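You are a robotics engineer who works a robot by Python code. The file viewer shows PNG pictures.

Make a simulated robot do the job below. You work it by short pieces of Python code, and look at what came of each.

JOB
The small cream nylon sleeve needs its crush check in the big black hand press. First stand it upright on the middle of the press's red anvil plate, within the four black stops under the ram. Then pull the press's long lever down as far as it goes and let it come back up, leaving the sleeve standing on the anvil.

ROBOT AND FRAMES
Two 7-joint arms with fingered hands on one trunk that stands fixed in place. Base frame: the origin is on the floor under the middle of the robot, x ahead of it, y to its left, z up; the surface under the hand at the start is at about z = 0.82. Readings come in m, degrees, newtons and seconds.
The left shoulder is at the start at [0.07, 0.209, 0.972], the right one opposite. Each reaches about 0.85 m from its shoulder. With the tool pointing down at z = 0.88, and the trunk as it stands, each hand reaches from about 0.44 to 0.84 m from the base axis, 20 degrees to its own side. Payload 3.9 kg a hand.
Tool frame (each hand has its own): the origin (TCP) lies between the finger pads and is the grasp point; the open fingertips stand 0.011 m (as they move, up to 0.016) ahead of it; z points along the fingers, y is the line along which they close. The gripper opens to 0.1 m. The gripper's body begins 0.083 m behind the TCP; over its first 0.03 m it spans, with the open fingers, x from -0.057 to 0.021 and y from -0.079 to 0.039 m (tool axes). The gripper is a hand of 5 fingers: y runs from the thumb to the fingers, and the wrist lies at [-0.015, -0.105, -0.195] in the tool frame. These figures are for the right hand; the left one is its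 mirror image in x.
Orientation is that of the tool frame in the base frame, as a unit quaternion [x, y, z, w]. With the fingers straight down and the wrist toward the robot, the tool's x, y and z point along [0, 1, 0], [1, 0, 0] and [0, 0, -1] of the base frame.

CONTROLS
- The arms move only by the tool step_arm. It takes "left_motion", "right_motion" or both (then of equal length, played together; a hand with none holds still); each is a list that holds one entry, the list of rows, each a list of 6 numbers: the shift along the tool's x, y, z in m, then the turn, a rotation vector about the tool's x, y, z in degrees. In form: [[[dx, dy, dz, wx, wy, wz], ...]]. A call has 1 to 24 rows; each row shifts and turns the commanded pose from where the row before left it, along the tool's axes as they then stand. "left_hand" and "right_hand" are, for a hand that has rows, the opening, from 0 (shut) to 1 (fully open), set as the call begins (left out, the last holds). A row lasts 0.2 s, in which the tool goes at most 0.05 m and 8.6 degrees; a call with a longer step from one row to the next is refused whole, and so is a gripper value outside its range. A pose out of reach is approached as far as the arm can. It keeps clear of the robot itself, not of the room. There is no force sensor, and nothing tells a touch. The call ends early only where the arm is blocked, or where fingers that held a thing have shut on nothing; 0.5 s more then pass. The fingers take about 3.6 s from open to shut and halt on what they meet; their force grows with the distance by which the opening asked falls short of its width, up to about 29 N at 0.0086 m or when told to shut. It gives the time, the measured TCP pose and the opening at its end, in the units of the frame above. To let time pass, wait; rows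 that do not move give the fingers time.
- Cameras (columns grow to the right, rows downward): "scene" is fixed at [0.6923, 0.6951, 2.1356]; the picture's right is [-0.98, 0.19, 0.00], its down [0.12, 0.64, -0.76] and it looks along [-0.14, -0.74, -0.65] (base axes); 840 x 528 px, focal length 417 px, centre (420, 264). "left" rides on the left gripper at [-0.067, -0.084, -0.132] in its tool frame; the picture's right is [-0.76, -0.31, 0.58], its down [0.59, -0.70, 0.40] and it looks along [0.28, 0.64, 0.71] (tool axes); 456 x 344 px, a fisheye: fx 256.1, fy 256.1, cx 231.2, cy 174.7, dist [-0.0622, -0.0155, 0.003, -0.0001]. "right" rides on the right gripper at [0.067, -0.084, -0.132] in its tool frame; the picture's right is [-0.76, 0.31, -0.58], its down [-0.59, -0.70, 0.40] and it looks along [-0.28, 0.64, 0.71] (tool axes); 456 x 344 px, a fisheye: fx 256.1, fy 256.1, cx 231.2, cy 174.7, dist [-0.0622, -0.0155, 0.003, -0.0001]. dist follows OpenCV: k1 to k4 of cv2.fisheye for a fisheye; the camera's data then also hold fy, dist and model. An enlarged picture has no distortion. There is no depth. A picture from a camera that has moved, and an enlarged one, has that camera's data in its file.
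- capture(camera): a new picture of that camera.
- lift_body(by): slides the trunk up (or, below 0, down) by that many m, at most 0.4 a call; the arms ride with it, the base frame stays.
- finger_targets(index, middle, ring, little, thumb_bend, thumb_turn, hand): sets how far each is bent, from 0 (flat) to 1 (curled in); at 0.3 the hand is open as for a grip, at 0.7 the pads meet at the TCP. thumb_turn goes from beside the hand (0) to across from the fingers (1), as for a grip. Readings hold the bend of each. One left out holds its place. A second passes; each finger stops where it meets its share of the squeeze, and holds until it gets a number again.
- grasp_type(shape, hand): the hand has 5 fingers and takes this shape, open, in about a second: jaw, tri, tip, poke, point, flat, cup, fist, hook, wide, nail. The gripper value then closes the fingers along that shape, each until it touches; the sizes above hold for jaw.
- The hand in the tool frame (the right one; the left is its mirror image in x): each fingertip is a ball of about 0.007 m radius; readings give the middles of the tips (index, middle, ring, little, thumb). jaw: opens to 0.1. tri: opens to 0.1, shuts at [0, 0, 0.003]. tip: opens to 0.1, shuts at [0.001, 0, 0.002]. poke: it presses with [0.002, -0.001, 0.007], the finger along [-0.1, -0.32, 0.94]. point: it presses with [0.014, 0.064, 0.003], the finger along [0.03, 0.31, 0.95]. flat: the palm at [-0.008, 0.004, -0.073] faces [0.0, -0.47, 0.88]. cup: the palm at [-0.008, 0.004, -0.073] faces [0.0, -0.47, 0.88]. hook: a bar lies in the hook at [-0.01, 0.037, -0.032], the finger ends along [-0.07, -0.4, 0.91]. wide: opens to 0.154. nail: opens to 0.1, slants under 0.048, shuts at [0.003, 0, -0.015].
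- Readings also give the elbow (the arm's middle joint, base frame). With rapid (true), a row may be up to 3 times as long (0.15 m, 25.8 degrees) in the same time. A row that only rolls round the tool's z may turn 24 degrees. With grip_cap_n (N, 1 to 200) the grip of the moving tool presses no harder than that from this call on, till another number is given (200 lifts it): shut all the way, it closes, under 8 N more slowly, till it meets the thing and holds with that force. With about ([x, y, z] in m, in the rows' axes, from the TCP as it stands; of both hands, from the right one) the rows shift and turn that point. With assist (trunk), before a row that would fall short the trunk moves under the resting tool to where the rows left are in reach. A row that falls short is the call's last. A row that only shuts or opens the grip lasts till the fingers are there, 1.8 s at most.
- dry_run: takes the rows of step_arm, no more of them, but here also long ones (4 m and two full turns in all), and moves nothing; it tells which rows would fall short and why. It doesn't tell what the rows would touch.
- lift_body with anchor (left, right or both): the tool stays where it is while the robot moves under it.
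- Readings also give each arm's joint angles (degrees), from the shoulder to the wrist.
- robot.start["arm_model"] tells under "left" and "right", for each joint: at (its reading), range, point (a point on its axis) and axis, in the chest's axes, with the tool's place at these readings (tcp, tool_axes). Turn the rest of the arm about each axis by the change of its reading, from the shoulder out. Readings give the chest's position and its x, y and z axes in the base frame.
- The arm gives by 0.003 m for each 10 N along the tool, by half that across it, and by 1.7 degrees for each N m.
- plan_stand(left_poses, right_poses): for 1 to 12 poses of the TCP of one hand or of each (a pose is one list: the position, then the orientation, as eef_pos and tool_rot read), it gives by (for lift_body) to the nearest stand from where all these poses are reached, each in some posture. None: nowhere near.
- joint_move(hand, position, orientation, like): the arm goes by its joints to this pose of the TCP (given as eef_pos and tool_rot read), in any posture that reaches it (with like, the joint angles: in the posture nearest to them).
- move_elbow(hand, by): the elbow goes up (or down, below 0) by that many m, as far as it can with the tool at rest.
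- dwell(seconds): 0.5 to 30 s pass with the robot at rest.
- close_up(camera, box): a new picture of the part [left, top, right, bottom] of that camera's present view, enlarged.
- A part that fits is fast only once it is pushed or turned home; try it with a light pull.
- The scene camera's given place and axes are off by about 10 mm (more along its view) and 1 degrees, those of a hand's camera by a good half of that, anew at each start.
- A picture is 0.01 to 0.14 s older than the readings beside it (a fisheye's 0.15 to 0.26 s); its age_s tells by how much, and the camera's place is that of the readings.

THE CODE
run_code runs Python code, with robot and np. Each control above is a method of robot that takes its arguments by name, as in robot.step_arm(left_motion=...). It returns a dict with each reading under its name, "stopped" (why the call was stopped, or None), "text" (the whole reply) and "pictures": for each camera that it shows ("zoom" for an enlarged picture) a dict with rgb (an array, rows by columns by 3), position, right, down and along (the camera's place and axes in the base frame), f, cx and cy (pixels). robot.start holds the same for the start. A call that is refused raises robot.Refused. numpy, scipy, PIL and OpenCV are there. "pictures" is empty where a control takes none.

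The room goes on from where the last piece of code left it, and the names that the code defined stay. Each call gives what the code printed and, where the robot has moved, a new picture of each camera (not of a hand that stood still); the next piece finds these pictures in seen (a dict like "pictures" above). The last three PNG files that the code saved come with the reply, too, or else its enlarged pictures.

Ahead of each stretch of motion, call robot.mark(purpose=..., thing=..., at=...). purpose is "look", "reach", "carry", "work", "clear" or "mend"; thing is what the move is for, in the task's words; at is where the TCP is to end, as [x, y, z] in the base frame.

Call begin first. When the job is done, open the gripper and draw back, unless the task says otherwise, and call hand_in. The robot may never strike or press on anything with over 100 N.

Request:
begin()

```text
The code runs in /workdir/runs/start0.
t: 0.0
left_eef_pos: [0.5277, 0.2094, 1.2933]
left_tool_rot: [0.707, 0.707, 0.001, 0.001]
left_finger_gap: 0.0997
left_shape: jaw
left_bend: [0.3, 0.3, 0.3, 0.3, 0.3, 0.98]
left_fingertips: [[-0.0066, 0.0549, -0.0002], [0.0117, 0.0566, 0.0047], [0.0278, 0.0582, -0.0001], [0.0431, 0.0544, -0.0209], [-0.0005, -0.0582, 0.0031]]
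left_joint angles: [156.5, 7.7, 29.9, 23.2, 13.0, -123.4, 47.0]
left_elbow: [0.2097, 0.2345, 1.2239]
right_eef_pos: [0.5279, -0.2078, 1.2907]
right_tool_rot: [0.707, 0.707, 0.0, 0.0]
right_finger_gap: 0.0998
right_shape: jaw
right_bend: [0.3, 0.3, 0.3, 0.3, 0.3, 0.98]
right_fingertips: [[0.0066, 0.0553, 0.0001], [-0.0108, 0.0575, 0.0039], [-0.0277, 0.0575, 0.0], [-0.0431, 0.052, -0.0212], [0.0006, -0.0573, 0.0031]]
right_joint angles: [156.6, 7.8, 29.9, 23.4, 13.0, -123.3, 47.0]
right_elbow: [0.2107, -0.2337, 1.226]
trunk travel left (down, up): [-0.614, 0.226]
chest position: [-0.001, 0.0003, 0.972]
chest axes: [[1.0, 0.0, 0.0], [0.0, 1.0, 0.0], [0.0, 0.0, 1.0]]
at 0 s; pictures: scene, right, left
```

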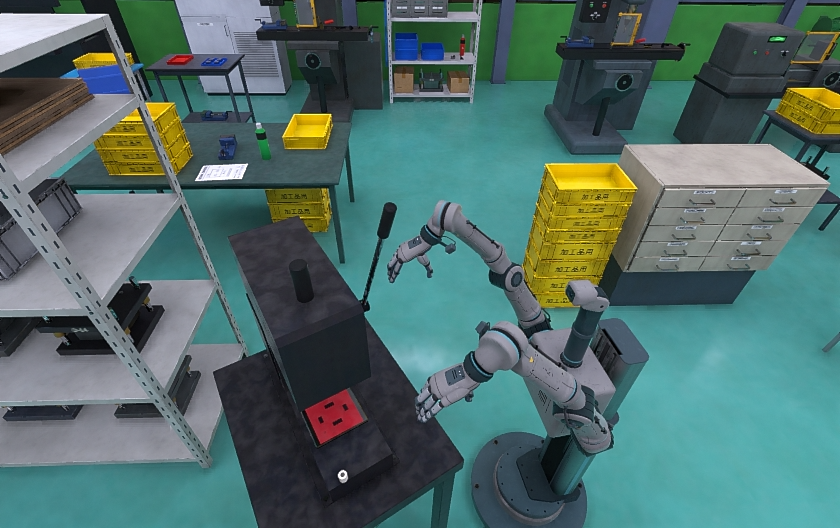

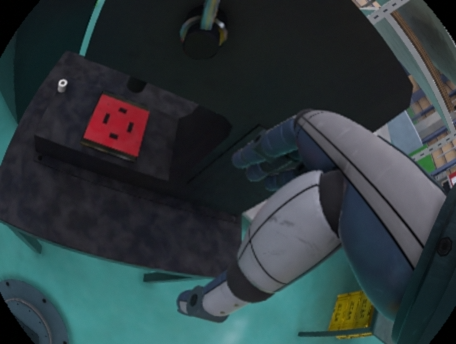

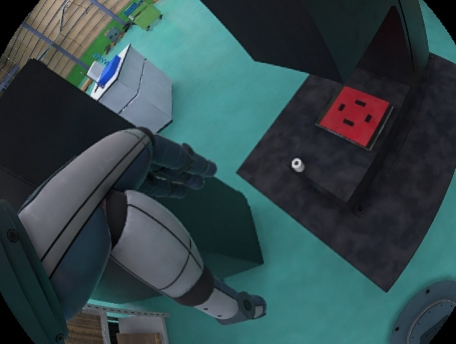

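```python
from PIL import Image
import json
S=robot.start
print(S.keys())
for k,p in S['pictures'].items():
    print(k,{a:b for a,b in p.items() if a!='rgb'})
print(S['arm_model'])
def cu(cam,box,name):
    r=robot.close_up(camera=cam,box=box)
    p=r['pictures']['zoom']
    Image.fromarray(p['rgb']).save(name+'.png')
    print(name,p['rgb'].shape,{a:b for a,b in p.items() if a!='rgb'})
    return p
z1=cu('scene',[280,370,420,510],'z1')
z2=cu('scene',[290,180,450,340],'z2')
z3=cu('scene',[200,180,520,528],'z3')
```

```text
dict_keys(['stopped', 'text', 't', 'left_eef_pos', 'left_tool_rot', 'left_finger_gap', 'left_shape', 'left_bend', 'left_fingertips', 'left_joint angles', 'left_elbow', 'right_eef_pos', 'right_tool_rot', 'right_finger_gap', 'right_shape', 'right_bend', 'right_fingertips', 'right_joint angles', 'right_elbow', 'trunk travel left (down, up)', 'chest position', 'chest axes', 'pictures', 'arm_model'])
scene {'position': array([0.6923, 0.6951, 2.1356]), 'right': array([-0.9819,  0.1893,  0.    ]), 'down': array([ 0.1234,  0.6403, -0.7581]), 'along': array([-0.1435, -0.7444, -0.6521]), 'f': 416.8, 'cx': 420.0, 'cy': 264.0, 'age_s': 0.112}
right {'position': array([ 0.4432, -0.1419,  1.4245]), 'right': array([ 0.3069, -0.7554,  0.5791]), 'down': array([-0.7009, -0.5909, -0.3993]), 'along': array([ 0.6438, -0.2833, -0.7108]), 'f': 256.1, 'cx': 231.2, 'cy': 174.7, 'fy': 256.1, 'dist': array([-0.0622, -0.0155,  0.003 , -0.0001]), 'model': 'fisheye', 'age_s': 0.22}
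left {'position': array([0.4432, 0.1417, 1.4252]), 'right': array([-0.306 , -0.7571, -0.5772]), 'down': array([-0.7023,  0.5888, -0.4001]), 'along': array([ 0.6429,  0.2829, -0.7119]), 'f': 256.1, 'cx': 231.2, 'cy': 174.7, 'fy': 256.1, 'dist': array([-0.0622, -0.0155,  0.003 , -0.0001]), 'model': 'fisheye', 'age_s': 0.198}
{'left': {'at': [156.47, 7.72, 29.91, 23.21, 13.0, -123.4, 47.03], 'range': [[-66.0, 170.0], [-23.0, 147.0], [-147.0, 147.0], [2.0, 144.0], [-164.0, 164.0], [-164.0, 164.0], [-172.0, 172.0]], 'point': [[0.07, 0.1395, 0.0], [0.07, 0.2087, 0.0], [0.1042, 0.2203, 0.0785], [0.2083, 0.2328, 0.2533], [0.2646, 0.2401, 0.3497], [0.422, 0.2238, 0.5153], [0.4552, 0.2238, 0.4714]], 'axis': [[0.0, -1.0, 0.0], [-0.9169, 0.0, 0.3991], [-0.3955, -0.1343, -0.9086], [0.4107, 0.859, -0.3058], [-0.6872, 0.0712, -0.7229], [-0.807, -0.5904, 0.0171], [-0.6028, -0.0002, 0.7979]], 'slides': [False, False, False, False, False, False, False], 'tcp': [0.5275, 0.2089, 0.3204], 'tool_axes': [[-0.0002, 1.0, 0.0002], [1.0, 0.0002, 0.0012], [0.0012, 0.0002, -1.0]]}, 'right': {'at': [156.57, 7.76, 29.91, 23.42, 12.99, -123.31, 47.0], 'range': [[-66.0, 170.0], [-23.0, 147.0], [-147.0, 147.0], [2.0, 144.0], [-164.0, 164.0], [-164.0, 164.0], [-172.0, 172.0]], 'point': [[0.07, -0.1395, 0.0], [0.07, -0.2087, 0.0], [0.104, -0.2204, 0.0786], [0.2079, -0.233, 0.2536], [0.2644, -0.2402, 0.3498], [0.422, -0.2236, 0.5151], [0.4552, -0.2235, 0.4712]], 'axis': [[0.0, -1.0, 0.0], [0.9176, 0.0, -0.3976], [0.394, -0.1349, 0.9092], [-0.411, 0.8589, 0.3056], [0.6883, 0.0726, 0.7218], [0.8074, -0.5898, -0.0177], [0.6023, 0.0004, -0.7983]], 'slides': [False, False, False, False, False, False, False], 'tcp': [0.5273, -0.2085, 0.3202], 'tool_axes': [[-0.001, 1.0, -0.0002], [1.0, 0.001, 0.0006], [0.0006, -0.0002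, -1.0]]}}
z1 (528, 840, 3) {'position': array([0.6923, 0.6951, 2.1356]), 'right': array([-0.9819,  0.1893,  0.    ]), 'down': array([ 0.1234,  0.6403, -0.7581]), 'along': array([-0.1435, -0.7444, -0.6521]), 'f': 1571.8, 'cx': 684.0, 'cy': -399.8, 'age_s': 0.112}
z2 (528, 840, 3) {'position': array([0.6923, 0.6951, 2.1356]), 'right': array([-0.9819,  0.1893,  0.    ]), 'down': array([ 0.1234,  0.6403, -0.7581]), 'along': array([-0.1435, -0.7444, -0.6521]), 'f': 1375.3, 'cx': 585.0, 'cy': 277.2, 'age_s': 0.112}
z3 (528, 840, 3) {'position': array([0.6923, 0.6951, 2.1356]), 'right': array([-0.9819,  0.1893,  0.    ]), 'down': array([ 0.1234,  0.6403, -0.7581]), 'along': array([-0.1435, -0.7444, -0.6521]), 'f': 632.3, 'cx': 511.0, 'cy': 127.4, 'age_s': 0.112}
at 0 s; pictures: z1.png, z2.png, z3.png
```

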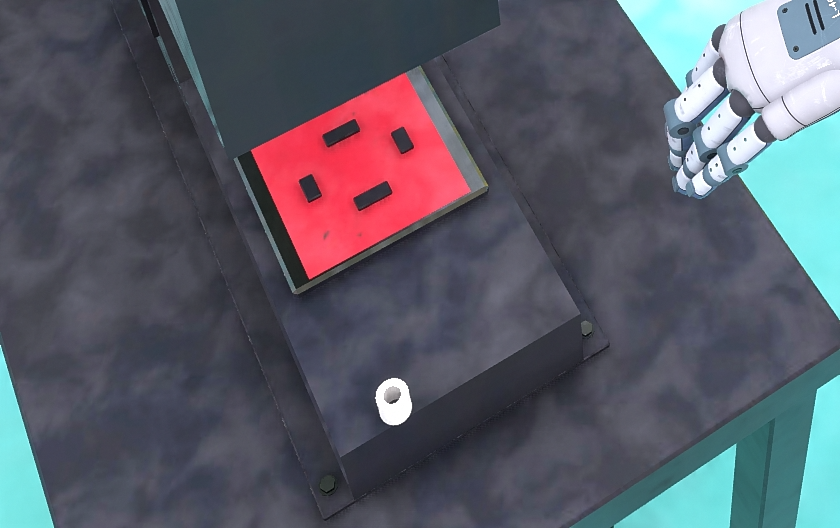

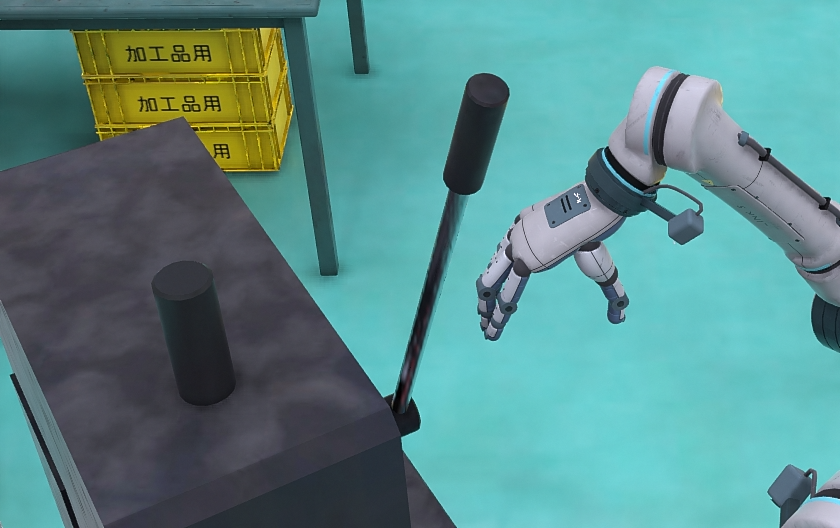

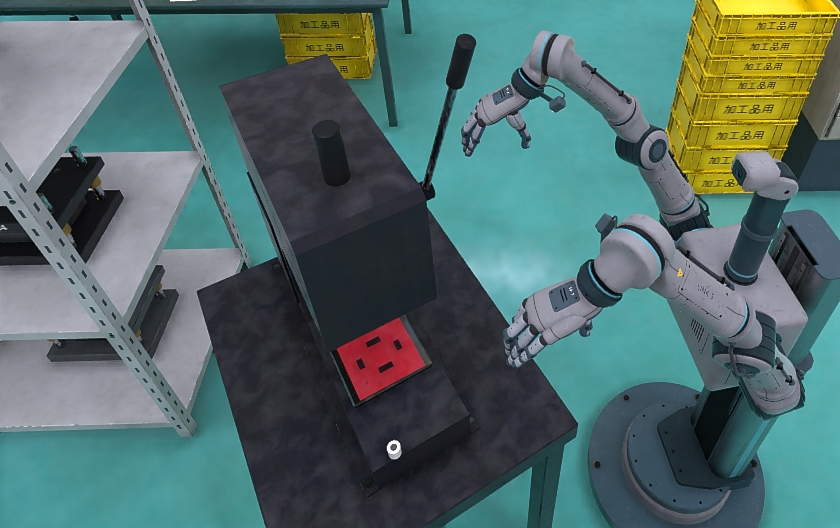

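```python
l1=cu('left',[260,60,420,220],'l1')
r1=cu('right',[30,50,190,180],'r1')
r2=cu('right',[110,0,300,130],'r2')
```

```text
l1 (456, 456, 3) {'position': array([0.4432, 0.1417, 1.4252]), 'right': array([-0.306 , -0.7571, -0.5772]), 'down': array([-0.7023,  0.5888, -0.4001]), 'along': array([ 0.6429,  0.2829, -0.7119]), 'f': 452.5, 'cx': -51.7, 'cy': 328.3, 'age_s': 0.198}
r1 (456, 456, 3) {'position': array([ 0.4432, -0.1419,  1.4245]), 'right': array([ 0.3069, -0.7554,  0.5791]), 'down': array([-0.7009, -0.5909, -0.3993]), 'along': array([ 0.6438, -0.2833, -0.7108]), 'f': 393.6, 'cx': 519.8, 'cy': 383.2, 'age_s': 0.22}
r2 (456, 456, 3) {'position': array([ 0.4432, -0.1419,  1.4245]), 'right': array([ 0.3069, -0.7554,  0.5791]), 'down': array([-0.7009, -0.5909, -0.3993]), 'along': array([ 0.6438, -0.2833, -0.7108]), 'f': 438.3, 'cx': 301.7, 'cy': 484.4, 'age_s': 0.22}
at 0 s; pictures: l1.png, r1.png, r2.png
```

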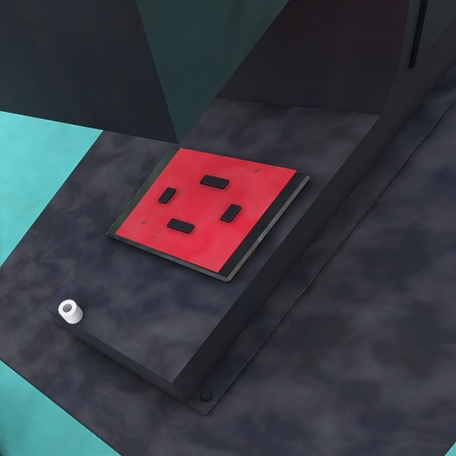

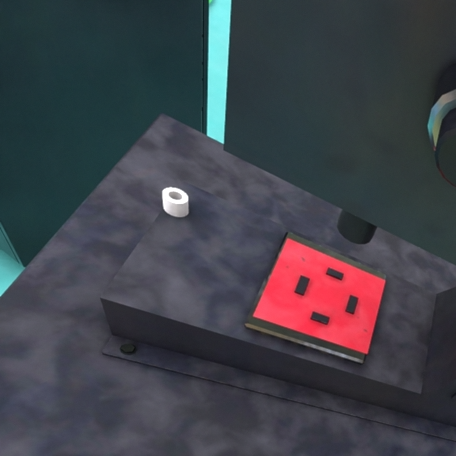

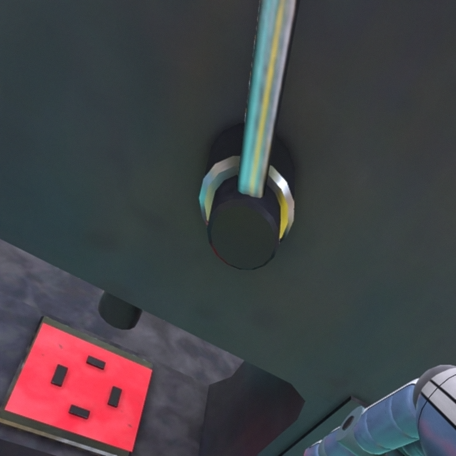

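```python
def ray(p,u,v):
    if p.get('model')=='fisheye':
        import cv2
        K=np.array([[p['f'],0,p['cx']],[0,p['fy'],p['cy']],[0,0,1]])
        x,y=cv2.fisheye.undistortPoints(np.array([[[u,v]]],float),K,np.array(p['dist']))[0,0]
    else:
        x=(u-p['cx'])/p['f']; y=(v-p['cy'])/p['f']
    d=np.array(p['along'])+x*np.array(p['right'])+y*np.array(p['down'])
    return np.array(p['position']),d/np.linalg.norm(d)
def tri(*obs):
    A=np.zeros((3,3));b=np.zeros(3);rs=[]
    for p,u,v in obs:
        o,d=ray(p,u,v);M=np.eye(3)-np.outer(d,d);A+=M;b+=M@o;rs.append((o,M))
    X=np.linalg.solve(A,b)
    return X,[round(float(np.linalg.norm(M@(X-o))),4) for o,M in rs]
def onz(p,u,v,z):
    o,d=ray(p,u,v);return o+d*(z-o[2])/d[2]
def proj(p,X):
    d=np.array(X)-p['position'];x,y,z=d@p['right'],d@p['down'],d@p['along']
    if p.get('model')=='fisheye':
        r=np.hypot(x,y);th=np.arctan2(r,z);k=p['dist'];td=th*(1+k[0]*th**2+k[1]*th**4+k[2]*th**6+k[3]*th**8)
        return np.array([p['cx']+p['f']*td*x/r,p['cy']+p['fy']*td*y/r])
    return np.array([p['cx']+p['f']*x/z,p['cy']+p['f']*y/z])
np.set_printoptions(precision=4,suppress=True)
st={'stop_back':[(z1,341,131),(l1,215,181),(r1,352,304)],
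'stop_front':[(z1,372,194),(l1,181,225),(r1,302,285)],
'stop_far':[(z1,309,186),(l1,168,195),(r1,335,273)],
'stop_near':[(z1,402,139),(l1,231,212),(r1,320,317)],
'sleeve top':[(z1,392.5,394),(l1,68,308),(r1,175,195)],
'base corner near':[(z1,581,313),(l1,173,383),(r1,101,298)],
'red corner near front':[(z1,471,191),(l1,219,273),(r1,253,316)],
'red corner far front':[(z1,308,279),(l1,115,234),(r1,287,237)],
}
for k,o in st.items():
    print(k,*tri(*o), 'LR',*tri(*o[1:]))
s1=cu('scene',[325,460,365,495],'s1')
l2=cu('left',[270,140,330,190],'l2')
r3=cu('right',[40,65,90,105],'r3')
```

```text
stop_back [ 0.8322 -0.0573  0.9148] [0.0152, 0.0053, 0.0106] LR [ 0.8187 -0.0516  0.9226] [0.0011, 0.0011]
stop_front [0.8074 0.0057 0.9161] [0.0159, 0.005, 0.0112] LR [0.7944 0.0102 0.9234] [0.0018, 0.0018]
stop_far [ 0.8588 -0.0107  0.916 ] [0.0157, 0.0057, 0.0109] LR [ 0.8435 -0.0059  0.9248] [0.0008, 0.0008]
stop_near [ 0.7811 -0.0401  0.9159] [0.0152, 0.0051, 0.0106] LR [ 0.7691 -0.0349  0.9228] [0.0014, 0.0014]
sleeve top [0.797  0.173  0.9281] [0.0157, 0.0048, 0.0111] LR [0.7845 0.1742 0.9346] [0.0021, 0.0021]
base corner near [0.6501 0.1272 0.9038] [0.0158, 0.0057, 0.0104] LR [0.6427 0.1308 0.9038] [0.0025, 0.0025]
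red corner near front [0.7267 0.0157 0.9128] [0.0158, 0.0059, 0.0101] LR [0.7168 0.0199 0.917 ] [0.0012, 0.0012]
red corner far front [0.8602 0.0677 0.9149] [0.0158, 0.0053, 0.011] LR [0.8457 0.0709 0.9226] [0.0014, 0.0014]
s1 (528, 840, 3) {'position': array([0.6923, 0.6951, 2.1356]), 'right': array([-0.9819,  0.1893,  0.    ]), 'down': array([ 0.1234,  0.6403, -0.7581]), 'along': array([-0.1435, -0.7444, -0.6521]), 'f': 6287.2, 'cx': 1551.4, 'cy': -2956.8, 'age_s': 0.112}
l2 (456, 456, 3) {'position': array([0.4432, 0.1417, 1.4252]), 'right': array([-0.306 , -0.7571, -0.5772]), 'down': array([-0.7023,  0.5888, -0.4001]), 'along': array([ 0.6429,  0.2829, -0.7119]), 'f': 1701.1, 'cx': -254.9, 'cy': 297.3, 'age_s': 0.198}
r3 (456, 456, 3) {'position': array([ 0.4432, -0.1419,  1.4245]), 'right': array([ 0.3069, -0.7554,  0.5791]), 'down': array([-0.7009, -0.5909, -0.3993]), 'along': array([ 0.6438, -0.2833, -0.7108]), 'f': 957.9, 'cx': 1085.0, 'cy': 694.4, 'age_s': 0.22}
at 0 s; pictures: s1.png, l2.png, r3.png
```

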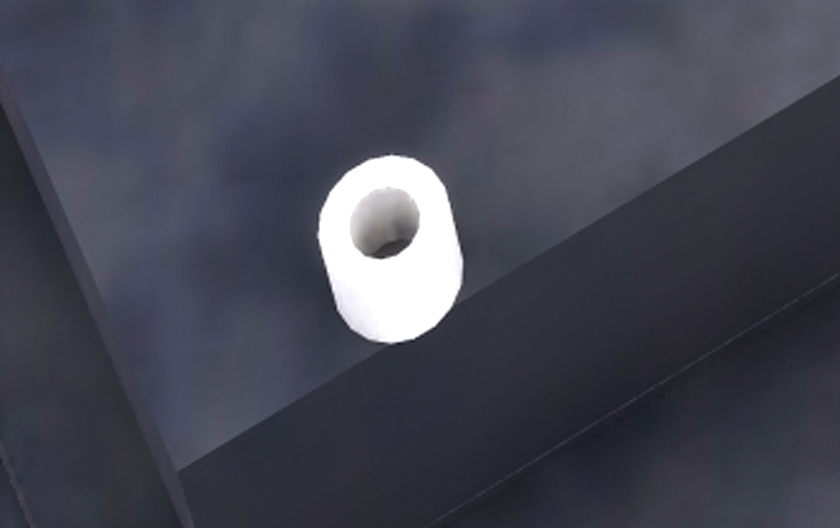

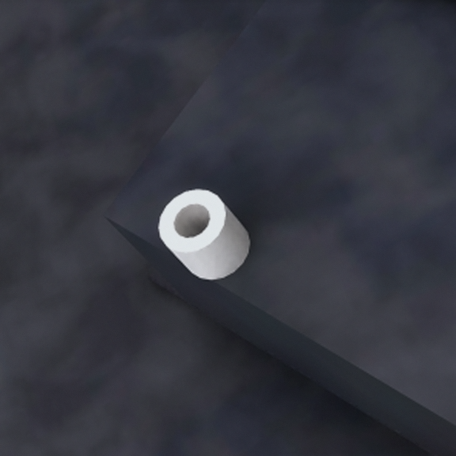

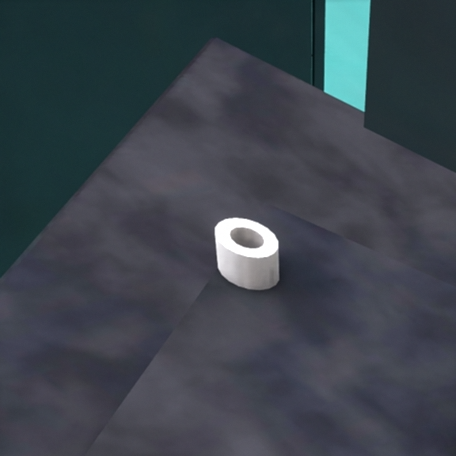

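```python
s2=cu('scene',[380,232,450,290],'s2')
s3=cu('scene',[405,370,485,430],'s3')
s4=cu('scene',[295,385,375,450],'s4')
from scipy.spatial.transform import Rotation as Rot
def tips(r,h):
    R=Rot.from_quat(r[h+'_tool_rot']).as_matrix()
    return np.array(r[h+'_eef_pos'])+np.array(r[h+'_fingertips'])@R.T
from PIL import ImageDraw
def draw(p,pts,name,rad=3):
    im=Image.fromarray(p['rgb']);d=ImageDraw.Draw(im)
    for X in pts:
        u,v=proj(p,X);d.ellipse([u-rad,v-rad,u+rad,v+rad],outline=(255,255,0))
    im.save(name+'.png')
draw(s2,tips(S,'right'),'s2');draw(s3,tips(S,'left'),'s3')
print([proj(s2,X) for X in tips(S,'right')]);print([proj(s3,X) for X in tips(S,'left')])
```

```text
s2 (528, 840, 3) {'position': array([0.6923, 0.6951, 2.1356]), 'right': array([-0.9819,  0.1893,  0.    ]), 'down': array([ 0.1234,  0.6403, -0.7581]), 'along': array([-0.1435, -0.7444, -0.6521]), 'f': 3794.0, 'cx': 465.5, 'cy': 291.3, 'age_s': 0.112}
s3 (528, 840, 3) {'position': array([0.6923, 0.6951, 2.1356]), 'right': array([-0.9819,  0.1893,  0.    ]), 'down': array([ 0.1234,  0.6403, -0.7581]), 'along': array([-0.1435, -0.7444, -0.6521]), 'f': 3667.6, 'cx': 200.0, 'cy': -932.8, 'age_s': 0.112}
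s4 (528, 840, 3) {'position': array([0.6923, 0.6951, 2.1356]), 'right': array([-0.9819,  0.1893,  0.    ]), 'down': array([ 0.1234,  0.6403, -0.7581]), 'along': array([-0.1435, -0.7444, -0.6521]), 'f': 3385.4, 'cx': 1110.5, 'cy': -982.9, 'age_s': 0.112}
[array([273.1864, 454.9757]), array([258.9465, 428.7275]), array([250.9527, 386.1141]), array([258.183 , 305.9424]), array([607.0634, 405.3444])]
[array([257.1966, 286.2179]), array([264.957 , 362.6665]), array([272.0951, 412.4309]), array([301.9278, 422.8691]), array([691.6598, 239.7585])]
at 0 s; pictures: s4.png, s2.png, s3.png
```

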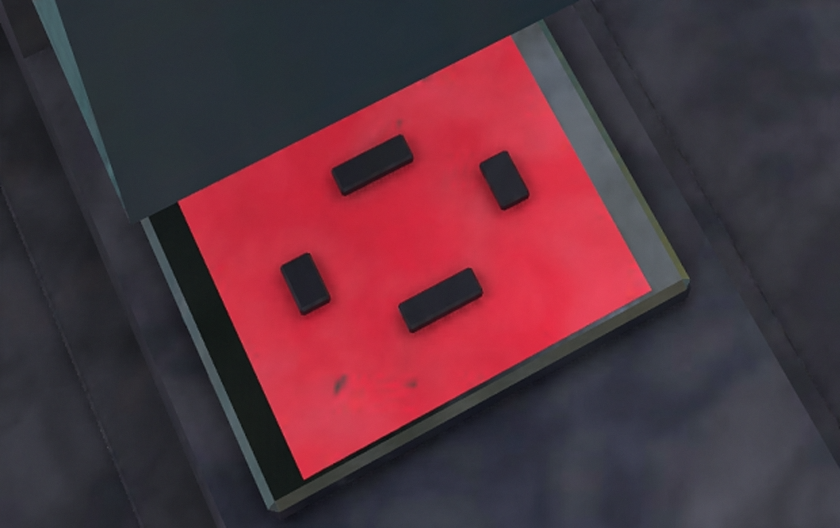

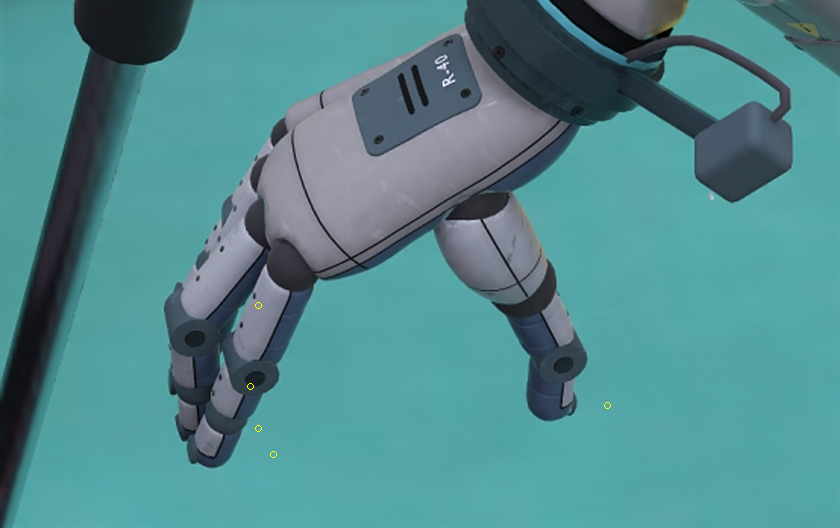

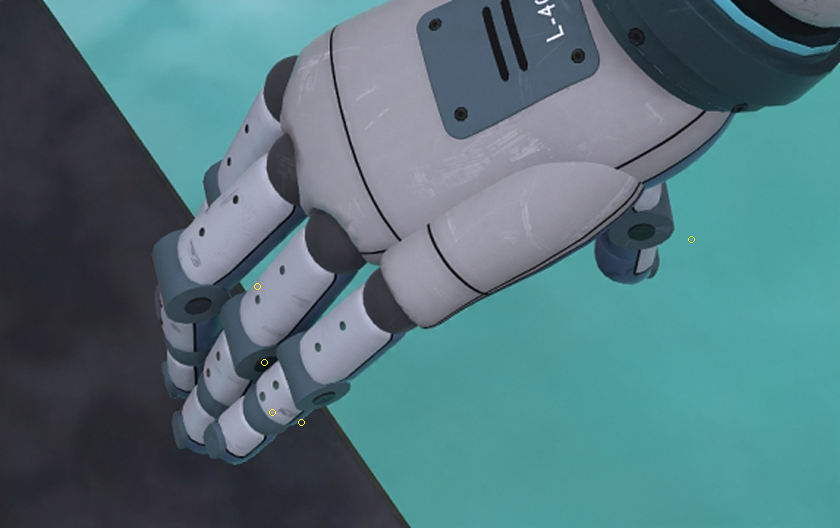

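```python
l3=cu('left',[310,75,400,160],'l3')
r4=cu('right',[75,72,165,165],'r4')
r5=cu('right',[165,0,245,75],'r5')
```

```text
l3 (456, 456, 3) {'position': array([0.4432, 0.1417, 1.4252]), 'right': array([-0.306 , -0.7571, -0.5772]), 'down': array([-0.7023,  0.5888, -0.4001]), 'along': array([ 0.6429,  0.2829, -0.7119]), 'f': 800.4, 'cx': -256.8, 'cy': 462.1, 'age_s': 0.198}
r4 (456, 456, 3) {'position': array([ 0.4432, -0.1419,  1.4245]), 'right': array([ 0.3069, -0.7554,  0.5791]), 'down': array([-0.7009, -0.5909, -0.3993]), 'along': array([ 0.6438, -0.2833, -0.7108]), 'f': 861.0, 'cx': 684.7, 'cy': 469.8, 'age_s': 0.22}
r5 (456, 456, 3) {'position': array([ 0.4432, -0.1419,  1.4245]), 'right': array([ 0.3069, -0.7554,  0.5791]), 'down': array([-0.7009, -0.5909, -0.3993]), 'along': array([ 0.6438, -0.2833, -0.7108]), 'f': 961.2, 'cx': 357.2, 'cy': 855.1, 'age_s': 0.22}
at 0 s; pictures: l3.png, r4.png, r5.png
```

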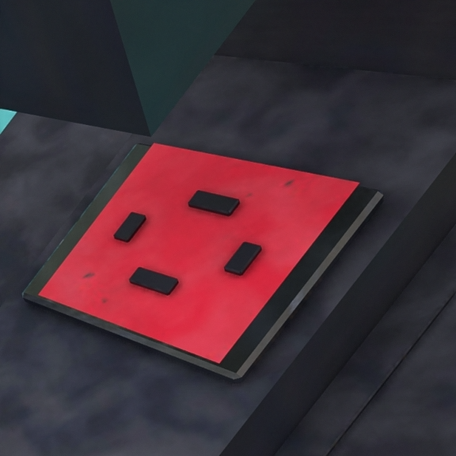

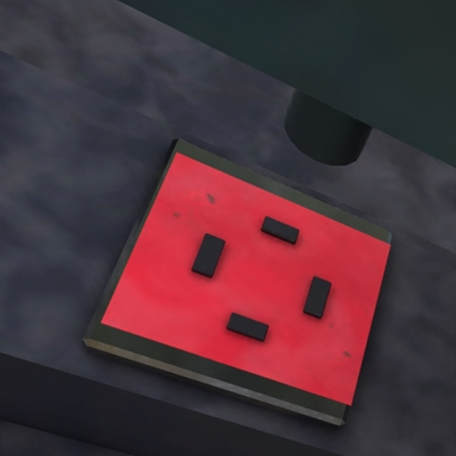

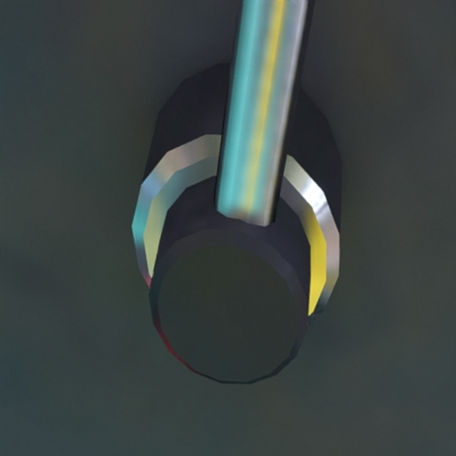

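```python
l4=cu('left',[225,280,285,335],'l4')
r6=cu('right',[165,275,225,330],'r6')
s5=cu('scene',[345,195,415,320],'s5')
```

```text
l4 (456, 456, 3) {'position': array([0.4432, 0.1417, 1.4252]), 'right': array([-0.306 , -0.7571, -0.5772]), 'down': array([-0.7023,  0.5888, -0.4001]), 'along': array([ 0.6429,  0.2829, -0.7119]), 'f': 1389.5, 'cx': 68.6, 'cy': -614.3, 'age_s': 0.198}
r6 (456, 456, 3) {'position': array([ 0.4432, -0.1419,  1.4245]), 'right': array([ 0.3069, -0.7554,  0.5791]), 'down': array([-0.7009, -0.5909, -0.3993]), 'along': array([ 0.6438, -0.2833, -0.7108]), 'f': 1391.8, 'cx': 467.1, 'cy': -582.1, 'age_s': 0.22}
s5 (528, 840, 3) {'position': array([0.6923, 0.6951, 2.1356]), 'right': array([-0.9819,  0.1893,  0.    ]), 'down': array([ 0.1234,  0.6403, -0.7581]), 'along': array([-0.1435, -0.7444, -0.6521]), 'f': 1760.4, 'cx': 589.0, 'cy': 291.5, 'age_s': 0.112}
at 0 s; pictures: l4.png, r6.png, s5.png
```

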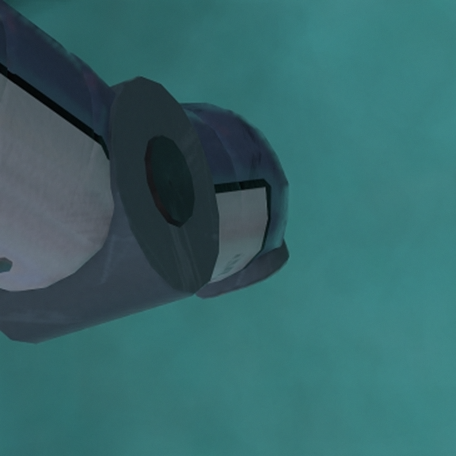

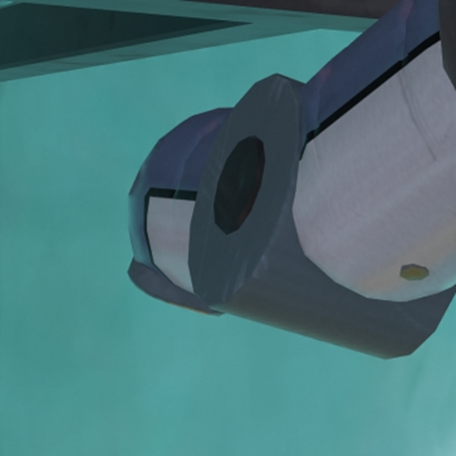

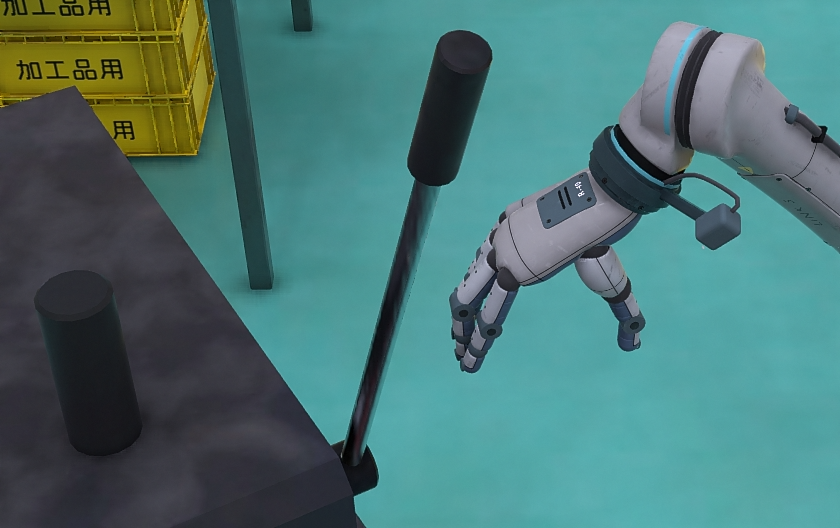

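```python
from scipy.optimize import least_squares
P0=S['pictures']
for p in (z1,z2,z3,s1,s2,s3,s4,s5,P0['scene']): p['cam']='scene'
for p in (l1,l2,l3,l4,P0['left']): p['cam']='left'
for p in (r1,r2,r3,r4,r5,r6,P0['right']): p['cam']='right'
CAL={'scene':np.zeros(6),'left':np.zeros(6),'right':np.zeros(6)}
def fix(p,cal=None):
    c=(cal or CAL)[p['cam']]
    R=np.array([p['right'],p['down'],p['along']]).T
    R2=R@Rot.from_rotvec(c[3:]).as_matrix()
    q=dict(p);q['position']=np.array(p['position'])+R@c[:3];q['right'],q['down'],q['along']=R2.T
    return q
OBS={
'rff':[(s4,303,479),(l3,38,294),(r4,176,153)],
'rnf':[(s4,651,290),(l3,220,363),(r4,101,323)],
'rnb':[(l3,359,183),(r4,352,405)],
'rfb':[(l3,153,144),(r4,391,244)],
'sb':[(s4,372,162),(l3,213,201),(r4,318,296)],
'sf':[(s4,440,297),(l3,154,279.5),(r4,209,254.5)],
'sfar':[(s4,304,281),(l3,130,225),(r4,280,228)],
'snear':[(s4,504,178),(l3,243,256),(r4,248,325)],
'sl':[(s1,385,223),(l2,192,220.5),(r3,247,237)],
'hbn':[(z1,499,24),(l3,150,136),(r1,224,150)],
'hbf':[(s4,129,222),(P0['left'],255,60)],
'bcn':[(z1,581,313),(l1,173,383),(r1,101,298)],
'bcf':[(s1,178,470),(l2,106,216)],
'tnf':[(z3,577,426),(P0['left'],388,291)],
'tff':[(r3,216,37),(P0['left'],236,172)],
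'bolt':[(z1,586,327),(l1,206,396),(r1,128,347)],
}
tr,tl=tips(S,'right'),tips(S,'left')
KNOWN=[(s2,548,399,tr[4],5),(s2,212,449,tr[0],5),(s3,622,257,tl[4],6),(s3,233,440,tl[3],8)]
SAMEZ=[['rff','rnf','rnb','rfb'],['sb','sf','sfar','snear'],['hbn','hbf'],['bcn','bcf'],['tnf','tff']]
def BA():
    names=list(OBS);X0=np.array([tri(*[(fix(p),u,v) for p,u,v in OBS[n]])[0] for n in names])
    def unpack(x):
        return {'scene':x[:6],'left':x[6:12],'right':x[12:18]},dict(zip(names,x[18:].reshape(-1,3)))
    def res(x):
        cal,X=unpack(x);r=[];cache={}
        def F(p):
            if id(p) not in cache: cache[id(p)]=fix(p,cal)
            return cache[id(p)]
        for n in names:
            for p,u,v in OBS[n]:
                r+=list((proj(F(p),X[n])-[u,v])/max(1.0,p['f']/2500 if p['cam']=='scene' else p['f']/900)/p.get('w',1))
        for p,u,v,Xk,s in KNOWN: r+=list((proj(F(p),Xk)-[u,v])/s)
        for g in SAMEZ:
            z=np.array([X[n][2] for n in g]);r+=list((z-z.mean())/0.0003)
        r+=list(cal['scene']/np.array([.006,.006,.012,.01,.01,.01]))
        for h in('left','right'): r+=list(cal[h]/np.array([.0035,.0035,.005,.006,.006,.006]))
        return np.array(r)
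    s=least_squares(res,np.r_[CAL['scene'],CAL['left'],CAL['right'],X0.ravel()],x_scale=0.01)
    cal,X=unpack(s.x);CAL.update(cal)
    cov=np.linalg.inv(s.jac.T@s.jac);sd=np.sqrt(np.diag(cov))[18:].reshape(-1,3)
    print('cost',s.cost,len(s.fun)-len(s.x),'max',abs(s.fun).max());print(CAL)
    for n,e in zip(names,sd):print(n,X[n],e)
    return X
X=BA()
print(proj(fix(l4),tl[4]),proj(l4,tl[4]),proj(fix(r6),tr[4]),proj(r6,tr[4]))
```

```text
cost 14.278783952693086 58 max 1.3043626635636678
{'scene': array([ 0.0063,  0.0005,  0.0134, -0.0012,  0.0106, -0.0073]), 'left': array([ 0.0023, -0.0046, -0.006 , -0.005 ,  0.0038, -0.0042]), 'right': array([ 0.0022, -0.0015,  0.0004, -0.0051,  0.0023,  0.0043])}
rff [0.8438 0.0639 0.9259] [0.0026 0.0025 0.0046]
rnf [0.7138 0.0142 0.9258] [0.002  0.0024 0.0046]
rnb [ 0.7641 -0.1156  0.9257] [0.0023 0.0031 0.0046]
rfb [ 0.8943 -0.0655  0.9257] [0.003  0.003  0.0046]
sb [ 0.8151 -0.0563  0.9303] [0.0024 0.0028 0.0046]
sf [0.7915 0.0047 0.9302] [0.0023 0.0026 0.0046]
sfar [ 0.8415 -0.0111  0.9303] [0.0026 0.0027 0.0046]
snear [ 0.7654 -0.0402  0.9303] [0.0022 0.0027 0.0046]
sl [0.7843 0.1684 0.9372] [0.0024 0.0022 0.0045]
hbn [0.6762 0.0316 1.1734] [0.0014 0.002  0.0029]
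hbf [0.8615 0.1013 1.1734] [0.0021 0.0022 0.0029]
bcn [0.6398 0.1235 0.9132] [0.0019 0.0022 0.0046]
bcf [0.8251 0.1946 0.9132] [0.0027 0.0023 0.0046]
tnf [0.4232 0.1434 0.8189] [0.0028 0.0031 0.0081]
tff [0.9813 0.3619 0.819 ] [0.0067 0.0053 0.0081]
bolt [0.6347 0.1012 0.8387] [0.0021 0.0024 0.0054]
[228.1976 179.0186] [269.3183 176.0873] [219.6028 199.6514] [242.4261 190.1568]
at 0 s; pictures: none, as the robot has not moved
```

```python
C=np.mean([X[n] for n in ['rff','rnf','rnb','rfb']],0);print('anvil',C,np.mean([X[n] for n in ['sb','sf','sfar','snear']],0))
fw=(X['rff']+X['rnf']-X['rnb']-X['rfb']);fw[2]=0;fw/=np.linalg.norm(fw)
sd=(X['bcn']-X['bcf']+X['hbn']-X['hbf']+X['tnf']-X['tff']);sd[2]=0;sd/=np.linalg.norm(sd)
print(np.degrees(np.arctan2(fw[1],fw[0])),np.degrees(np.arctan2(sd[1],sd[0]))+270)
a=np.radians(111.1);fw=np.array([np.cos(a),np.sin(a),0]);sd=np.array([-np.sin(a),np.cos(a),0]);up=np.array([0,0,1.])
def PF(P): d=np.array(P)-C;return np.array([d@fw,d@sd,P[2]])
def W(f,s,z): return np.array([C[0],C[1],0])+f*fw+s*sd+z*up
for n in X:print(n,PF(X[n]))
def onside(p,u,v,s):
    o,d=ray(fix(p),u,v);t=(s-(o-C)@sd)/(d@sd);return o+t*d
# hub end face centre
hub=tri((fix(r5),231,311),(fix(s5),371,467));print('hub end',PF(hub[0]),hub[1])
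rod=tri((fix(r5),247,212),(fix(s5),352,457));print('rod foot',PF(rod[0]),rod[1])
for s in (0.125,0.135,0.14,0.145,0.15):
    print(s,[PF(onside(p,u,v,s)) for p,u,v in [(s5,464,52),(s5,433,163),(s5,352,457),(r5,247,212),(r5,277,0),(r2,279,0)]])
print('ram top',PF(onside(s5,75,295,0)),PF(onside(s5,104,428,0)))
def circ(c,r,n=24,ax=up):
    e1=np.cross(ax,[0.3,0.5,0.8]);e1/=np.linalg.norm(e1);e2=np.cross(ax,e1)
    return [c+r*(np.cos(t)*e1+np.sin(t)*e2) for t in np.linspace(0,2*np.pi,n,endpoint=False)]
print('ram bottom',PF(onside(r4,325,133,0)))
draw(fix(r4),circ(W(0,0,1.075),0.02),'a',1)
draw(fix(l2),circ(X['sl'],0.012)+circ(X['sl']-[0,0,.024],0.012),'b',1)
draw(fix(s1),circ(X['sl'],0.012)+circ(X['sl']-[0,0,.024],0.012),'c',1)
```

```text
anvil [ 0.804  -0.0257  0.9258] [ 0.8034 -0.0257  0.9303]
111.2455991073035 111.15049808020729
rff [ 0.0693 -0.0694  0.9259]
rnf [0.0697 0.0697 0.9258]
rnb [-0.0694  0.0696  0.9257]
rfb [-0.0696 -0.07    0.9257]
sb [-0.0326  0.0007  0.9303]
sf [0.0329 0.0007 0.9302]
sfar [ 0.0002 -0.0403  0.9303]
snear [0.0004 0.0412 0.9303]
sl [ 0.1883 -0.0515  0.9372]
hbn [0.0995 0.0986 1.1734]
hbf [ 0.0978 -0.0994  1.1734]
bcn [0.1983 0.0995 0.9132]
bcf [ 0.1979 -0.099   0.9132]
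tnf [0.2949 0.2944 0.8189]
tff [ 0.2979 -0.305   0.819 ]
bolt [0.1794 0.1123 0.8387]
hub end [-0.0272  0.1625  1.3016] [0.003, 0.003]
rod foot [-0.0239  0.1501  1.3177] [0.0006, 0.0006]
0.125 [array([0.1974, 0.125 , 1.7518]), array([0.1652, 0.125 , 1.6781]), array([0.0389, 0.125 , 1.3864]), array([-0.0292,  0.125 ,  1.3062]), array([-0.014 ,  0.125 ,  1.3454]), array([-0.0031,  0.125 ,  1.3739])]
0.135 [array([0.1785, 0.135 , 1.7379]), array([0.1451, 0.135 , 1.6615]), array([0.0142, 0.135 , 1.3589]), array([-0.0273,  0.135 ,  1.311 ]), array([-0.0127,  0.135 ,  1.3486]), array([-0.0022,  0.135 ,  1.376 ])]
0.14 [array([0.169, 0.14 , 1.731]), array([0.1351, 0.14  , 1.6532]), array([0.0018, 0.14  , 1.3452]), array([-0.0263,  0.14  ,  1.3133]), array([-0.012 ,  0.14  ,  1.3502]), array([-0.0018,  0.14  ,  1.377 ])]
0.145 [array([0.1596, 0.145 , 1.724 ]), array([0.125 , 0.145 , 1.6449]), array([-0.0106,  0.145 ,  1.3315]), array([-0.0253,  0.145 ,  1.3157]), array([-0.0113,  0.145 ,  1.3518]), array([-0.0013,  0.145 ,  1.378 ])]
0.15 [array([0.1501, 0.15  , 1.7171]), array([0.1149, 0.15  , 1.6365]), array([-0.023 ,  0.15  ,  1.3178]), array([-0.0244,  0.15  ,  1.3181]), array([-0.0106,  0.15  ,  1.3534]), array([-0.0009,  0.15  ,  1.3791])]
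ram top [ 0.0039 -0.      1.5409] [-0.002  -0.      1.4407]
ram bottom [-0.0001 -0.      1.064 ]
at 0 s; pictures: a.png, b.png, c.png
```

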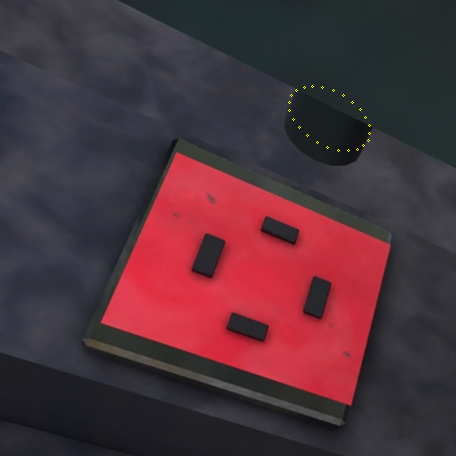

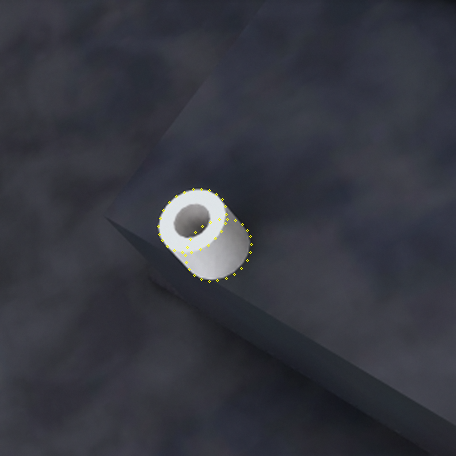

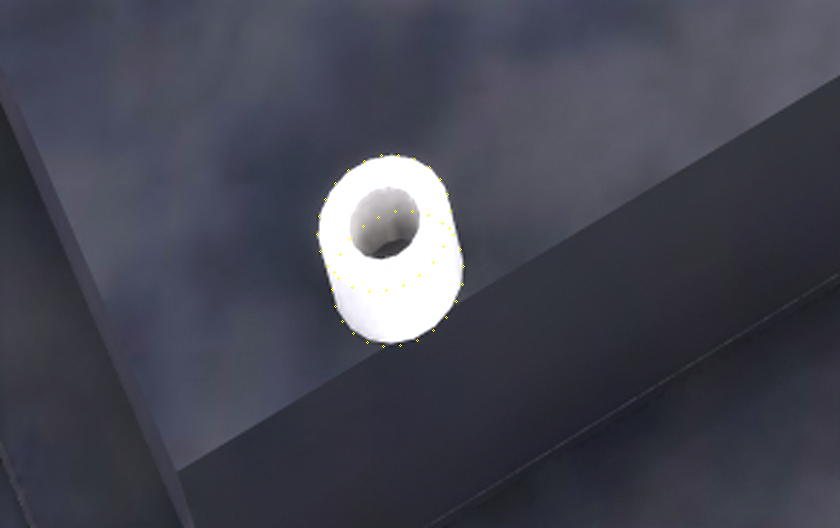

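```python
from scipy.spatial.transform import Slerp
R0=np.array([[0,1,0],[1,0,0],[0,0,-1.]]).T
def rz(a):return Rot.from_euler('z',a,degrees=True).as_matrix()
def ry(a):return Rot.from_euler('y',a,degrees=True).as_matrix()
def rx(a):return Rot.from_euler('x',a,degrees=True).as_matrix()
def ori(psi,p,phi): return rz(psi)@ry(-p)@R0@ry(phi)
def pose(r,h='left'): return np.array(r[h+'_eef_pos']),Rot.from_quat(r[h+'_tool_rot']).as_matrix()
def torows(start,poses):
    p,R=start;rows=[]
    for q,Q in poses:
        rows.append([float(v) for v in np.r_[R.T@(q-p),np.degrees(Rot.from_matrix(R.T@Q).as_rotvec())]]);p,R=q,Q
    return rows
def pl(P): return [float(v) for v in np.r_[P[0],Rot.from_matrix(P[1]).as_quat()]]
SL=X['sl'].copy()
Rg=ori(-60,3,52);Rp=ori(-64,3,52)
G=np.array([SL[0],SL[1],0.931]);A=np.array([0.8037,-0.0257,0.944])
seq=[(G-0.07*Rg[:,2],Rg),(G,Rg),(G+[0,0,0.025],Rg),(A+[0,0,0.012],Rp),(A,Rp),(A+0.12*sd+[0,0,0.02],Rp)]
r=robot.dry_run(left_motion=[torows(pose(S),seq)]);print(r)
PIV=np.array([-0.03,1.301])
def lever(th,beta=37,rad=0.41,hand='left',hp=(0.008,0.012,-0.045),s=0.15):
    t=np.radians(th);er=np.sin(t)*fw+np.cos(t)*up;et=np.cos(t)*fw-np.sin(t)*up
    R=np.array([er,-et,-sd]).T
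    R=R@rx(37-beta)
    Hc=W(PIV[0],s,PIV[1])+rad*er
    return Hc-R@np.array(hp),R
print(np.linalg.det(lever(23)[1]),lever(90),lever(90,0))
for b in (0,20,37):
    for h in('left','right'):
        print(b,h,robot.plan_stand(**{h+'_poses':[pl(lever(t,b)) for t in (23,50,80,110,140)]})['text'])
```

```text
{'stopped': None, 'text': 'every row is in reach\nleft fingertips at the last pose, as now bent (base frame): [[0.712, -0.121, 0.961], [0.725, -0.116, 0.972], [0.732, -0.113, 0.988], [0.723, -0.111, 1.013], [0.668, -0.016, 0.958]]', 'every row is in reach': '', 'left fingertips at the last pose, as now bent (base frame)': [[0.712, -0.121, 0.961], [0.725, -0.116, 0.972], [0.732, -0.113, 0.988], [0.723, -0.111, 1.013], [0.668, -0.016, 0.958]], 'pictures': {}}
1.0000000000000002 (array([0.5721, 0.2835, 1.289 ]), array([[-0.36 ,  0.   ,  0.933],
       [ 0.933, -0.   ,  0.36 ],
       [ 0.   ,  1.   ,  0.   ]])) (array([0.5569, 0.2777, 1.2643]), array([[-0.36  ,  0.5615,  0.7451],
       [ 0.933 ,  0.2167,  0.2875],
       [ 0.    ,  0.7986, -0.6018]]))
0 left by: None
0 right by: None
20 left by: None
20 right by: None
37 left by: None
37 right by: None
at 0 s; pictures: scene
```

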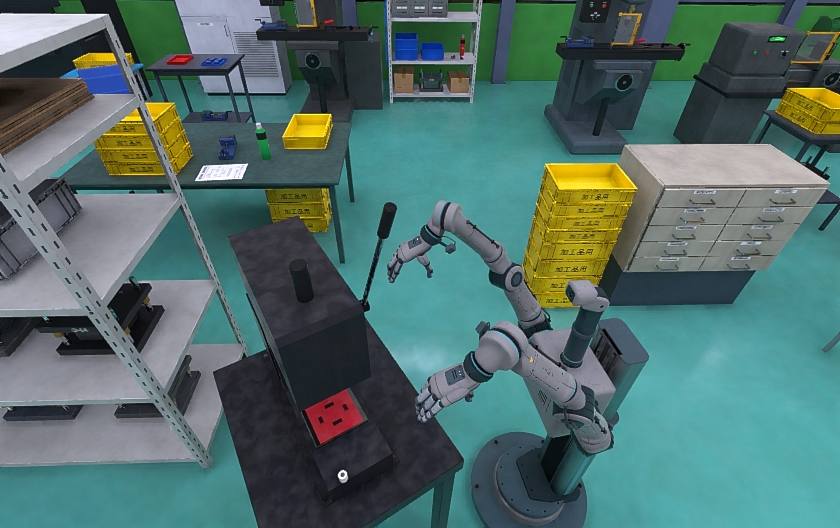

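```python
AM=S['arm_model']
def fk(q,h='left',chest=(-0.0,0.0,0.972),allp=False):
    m=AM[h];R=np.eye(3);t=np.zeros(3);pts=[]
    for i in range(7):
        p=np.array(m['point'][i]);a=np.array(m['axis'][i]);a=a/np.linalg.norm(a)
        pts.append(R@p+t+chest)
        th=np.radians(q[i]-m['at'][i]);K=np.array([[0,-a[2],a[1]],[a[2],0,-a[0]],[-a[1],a[0],0]])
        Ri=np.eye(3)+np.sin(th)*K+(1-np.cos(th))*K@K
        t=t+R@(p-Ri@p);R=R@Ri
    out=(R@np.array(m['tcp'])+t+chest,R@np.array(m['tool_axes']).T)
    return out+(pts,) if allp else out
def ik(P,q0,h='left',cz=0.972,w=2e-5):
    lo,hi=np.array(AM[h]['range']).T
    def f(q):
        p,R=fk(q,h,(0,0,cz))
        return np.r_[p-P[0],0.2*Rot.from_matrix(R.T@P[1]).as_rotvec(),w*(q-q0)]
    s=least_squares(f,np.clip(q0,lo+1,hi-1),bounds=(lo,hi),x_scale=50)
    return s.x,np.linalg.norm(s.fun[:6])
for b in (37,):
  for t in (23,50,80,110,140):
    print(b,t,[robot.plan_stand(**{h+'_poses':[pl(lever(t,b))]})['text'] for h in('left','right')])
np.set_printoptions(precision=3,suppress=True,linewidth=160)
q=np.array(S['left_joint angles'])
p0,Ra=pose(S);sl=Slerp([0,1],Rot.from_matrix([Ra,Rg]))
for P in [(p0+(seq[0][0]-p0)*u,sl(u).as_matrix()) for u in (.2,.4,.6,.8)]+seq:
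    q,e=ik(P,q);pts=fk(q,allp=True)[2];print(q.round(),round(e,4),pts[3],pts[5])
rng=np.random.default_rng(0)
for h in('left','right'):
  lo,hi=np.array(AM[h]['range']).T
  for b in (-30,0,20,37,60):
    out=[]
    for t in (23,50,80,110,140):
        out.append(min(ik(lever(t,b),lo+(hi-lo)*rng.random(7),h,1.195,1e-7)[1] for _ in range(5)))
    print(h,b,np.array(out))
```

```text
37 23 ['by: None', 'by: None']
37 50 ['by: 0.2', 'by: None']
37 80 ['by: 0.0', 'by: 0.2']
37 110 ['by: 0.0', 'by: 0.0']
37 140 ['by: 0.0', 'by: 0.0']
[165.  16.  31.  56.  -9. -90.  27.] 0.0 [0.166 0.273 1.238] [0.446 0.203 1.414]
[165.  20.  31.  72. -24. -68.  14.] 0.0 [0.167 0.292 1.232] [0.47  0.186 1.337]
[161.  22.  31.  81. -39. -49.   4.] 0.0 [0.184 0.302 1.221] [0.495 0.175 1.259]
[154.  22.  30.  86. -54. -31.  -6.] 0.0 [0.213 0.302 1.206] [0.523 0.169 1.179]
[146.  18.  26.  85. -70. -13. -13.] 0.0 [0.249 0.286 1.186] [0.554 0.168 1.1  ]
[131.  22.  32.  72. -68. -14. -24.] 0.0 [0.292 0.3   1.134] [0.603 0.193 1.057]
[132.  23.  37.  71. -64. -19. -28.] 0.0 [0.289 0.307 1.134] [0.603 0.193 1.082]
[120.  -3.  43.  46. -58. -28. -22.] 0.0 [0.329 0.175 1.097] [0.625 0.012 1.082]
[120.  -3.  42.  47. -59. -26. -20.] 0.0 [0.33  0.175 1.096] [0.625 0.012 1.07 ]
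[151. -17.  23.  80. -53.  -9.   2.] 0.0 [0.227 0.114 1.196] [ 0.513 -0.032  1.09 ]
left -30 [0.075 0.021 0.    0.    0.   ]
left 0 [0.017 0.    0.    0.    0.   ]
left 20 [0. 0. 0. 0. 0.]
left 37 [0. 0. 0. 0. 0.]
left 60 [0.    0.    0.    0.    0.012]
right -30 [0.025 0.    0.    0.    0.   ]
right 0 [0. 0. 0. 0. 0.]
right 20 [0. 0. 0. 0. 0.]
right 37 [0.001 0.008 0.    0.    0.   ]
right 60 [0.031 0.012 0.    0.    0.   ]
at 0 s; pictures: scene
```

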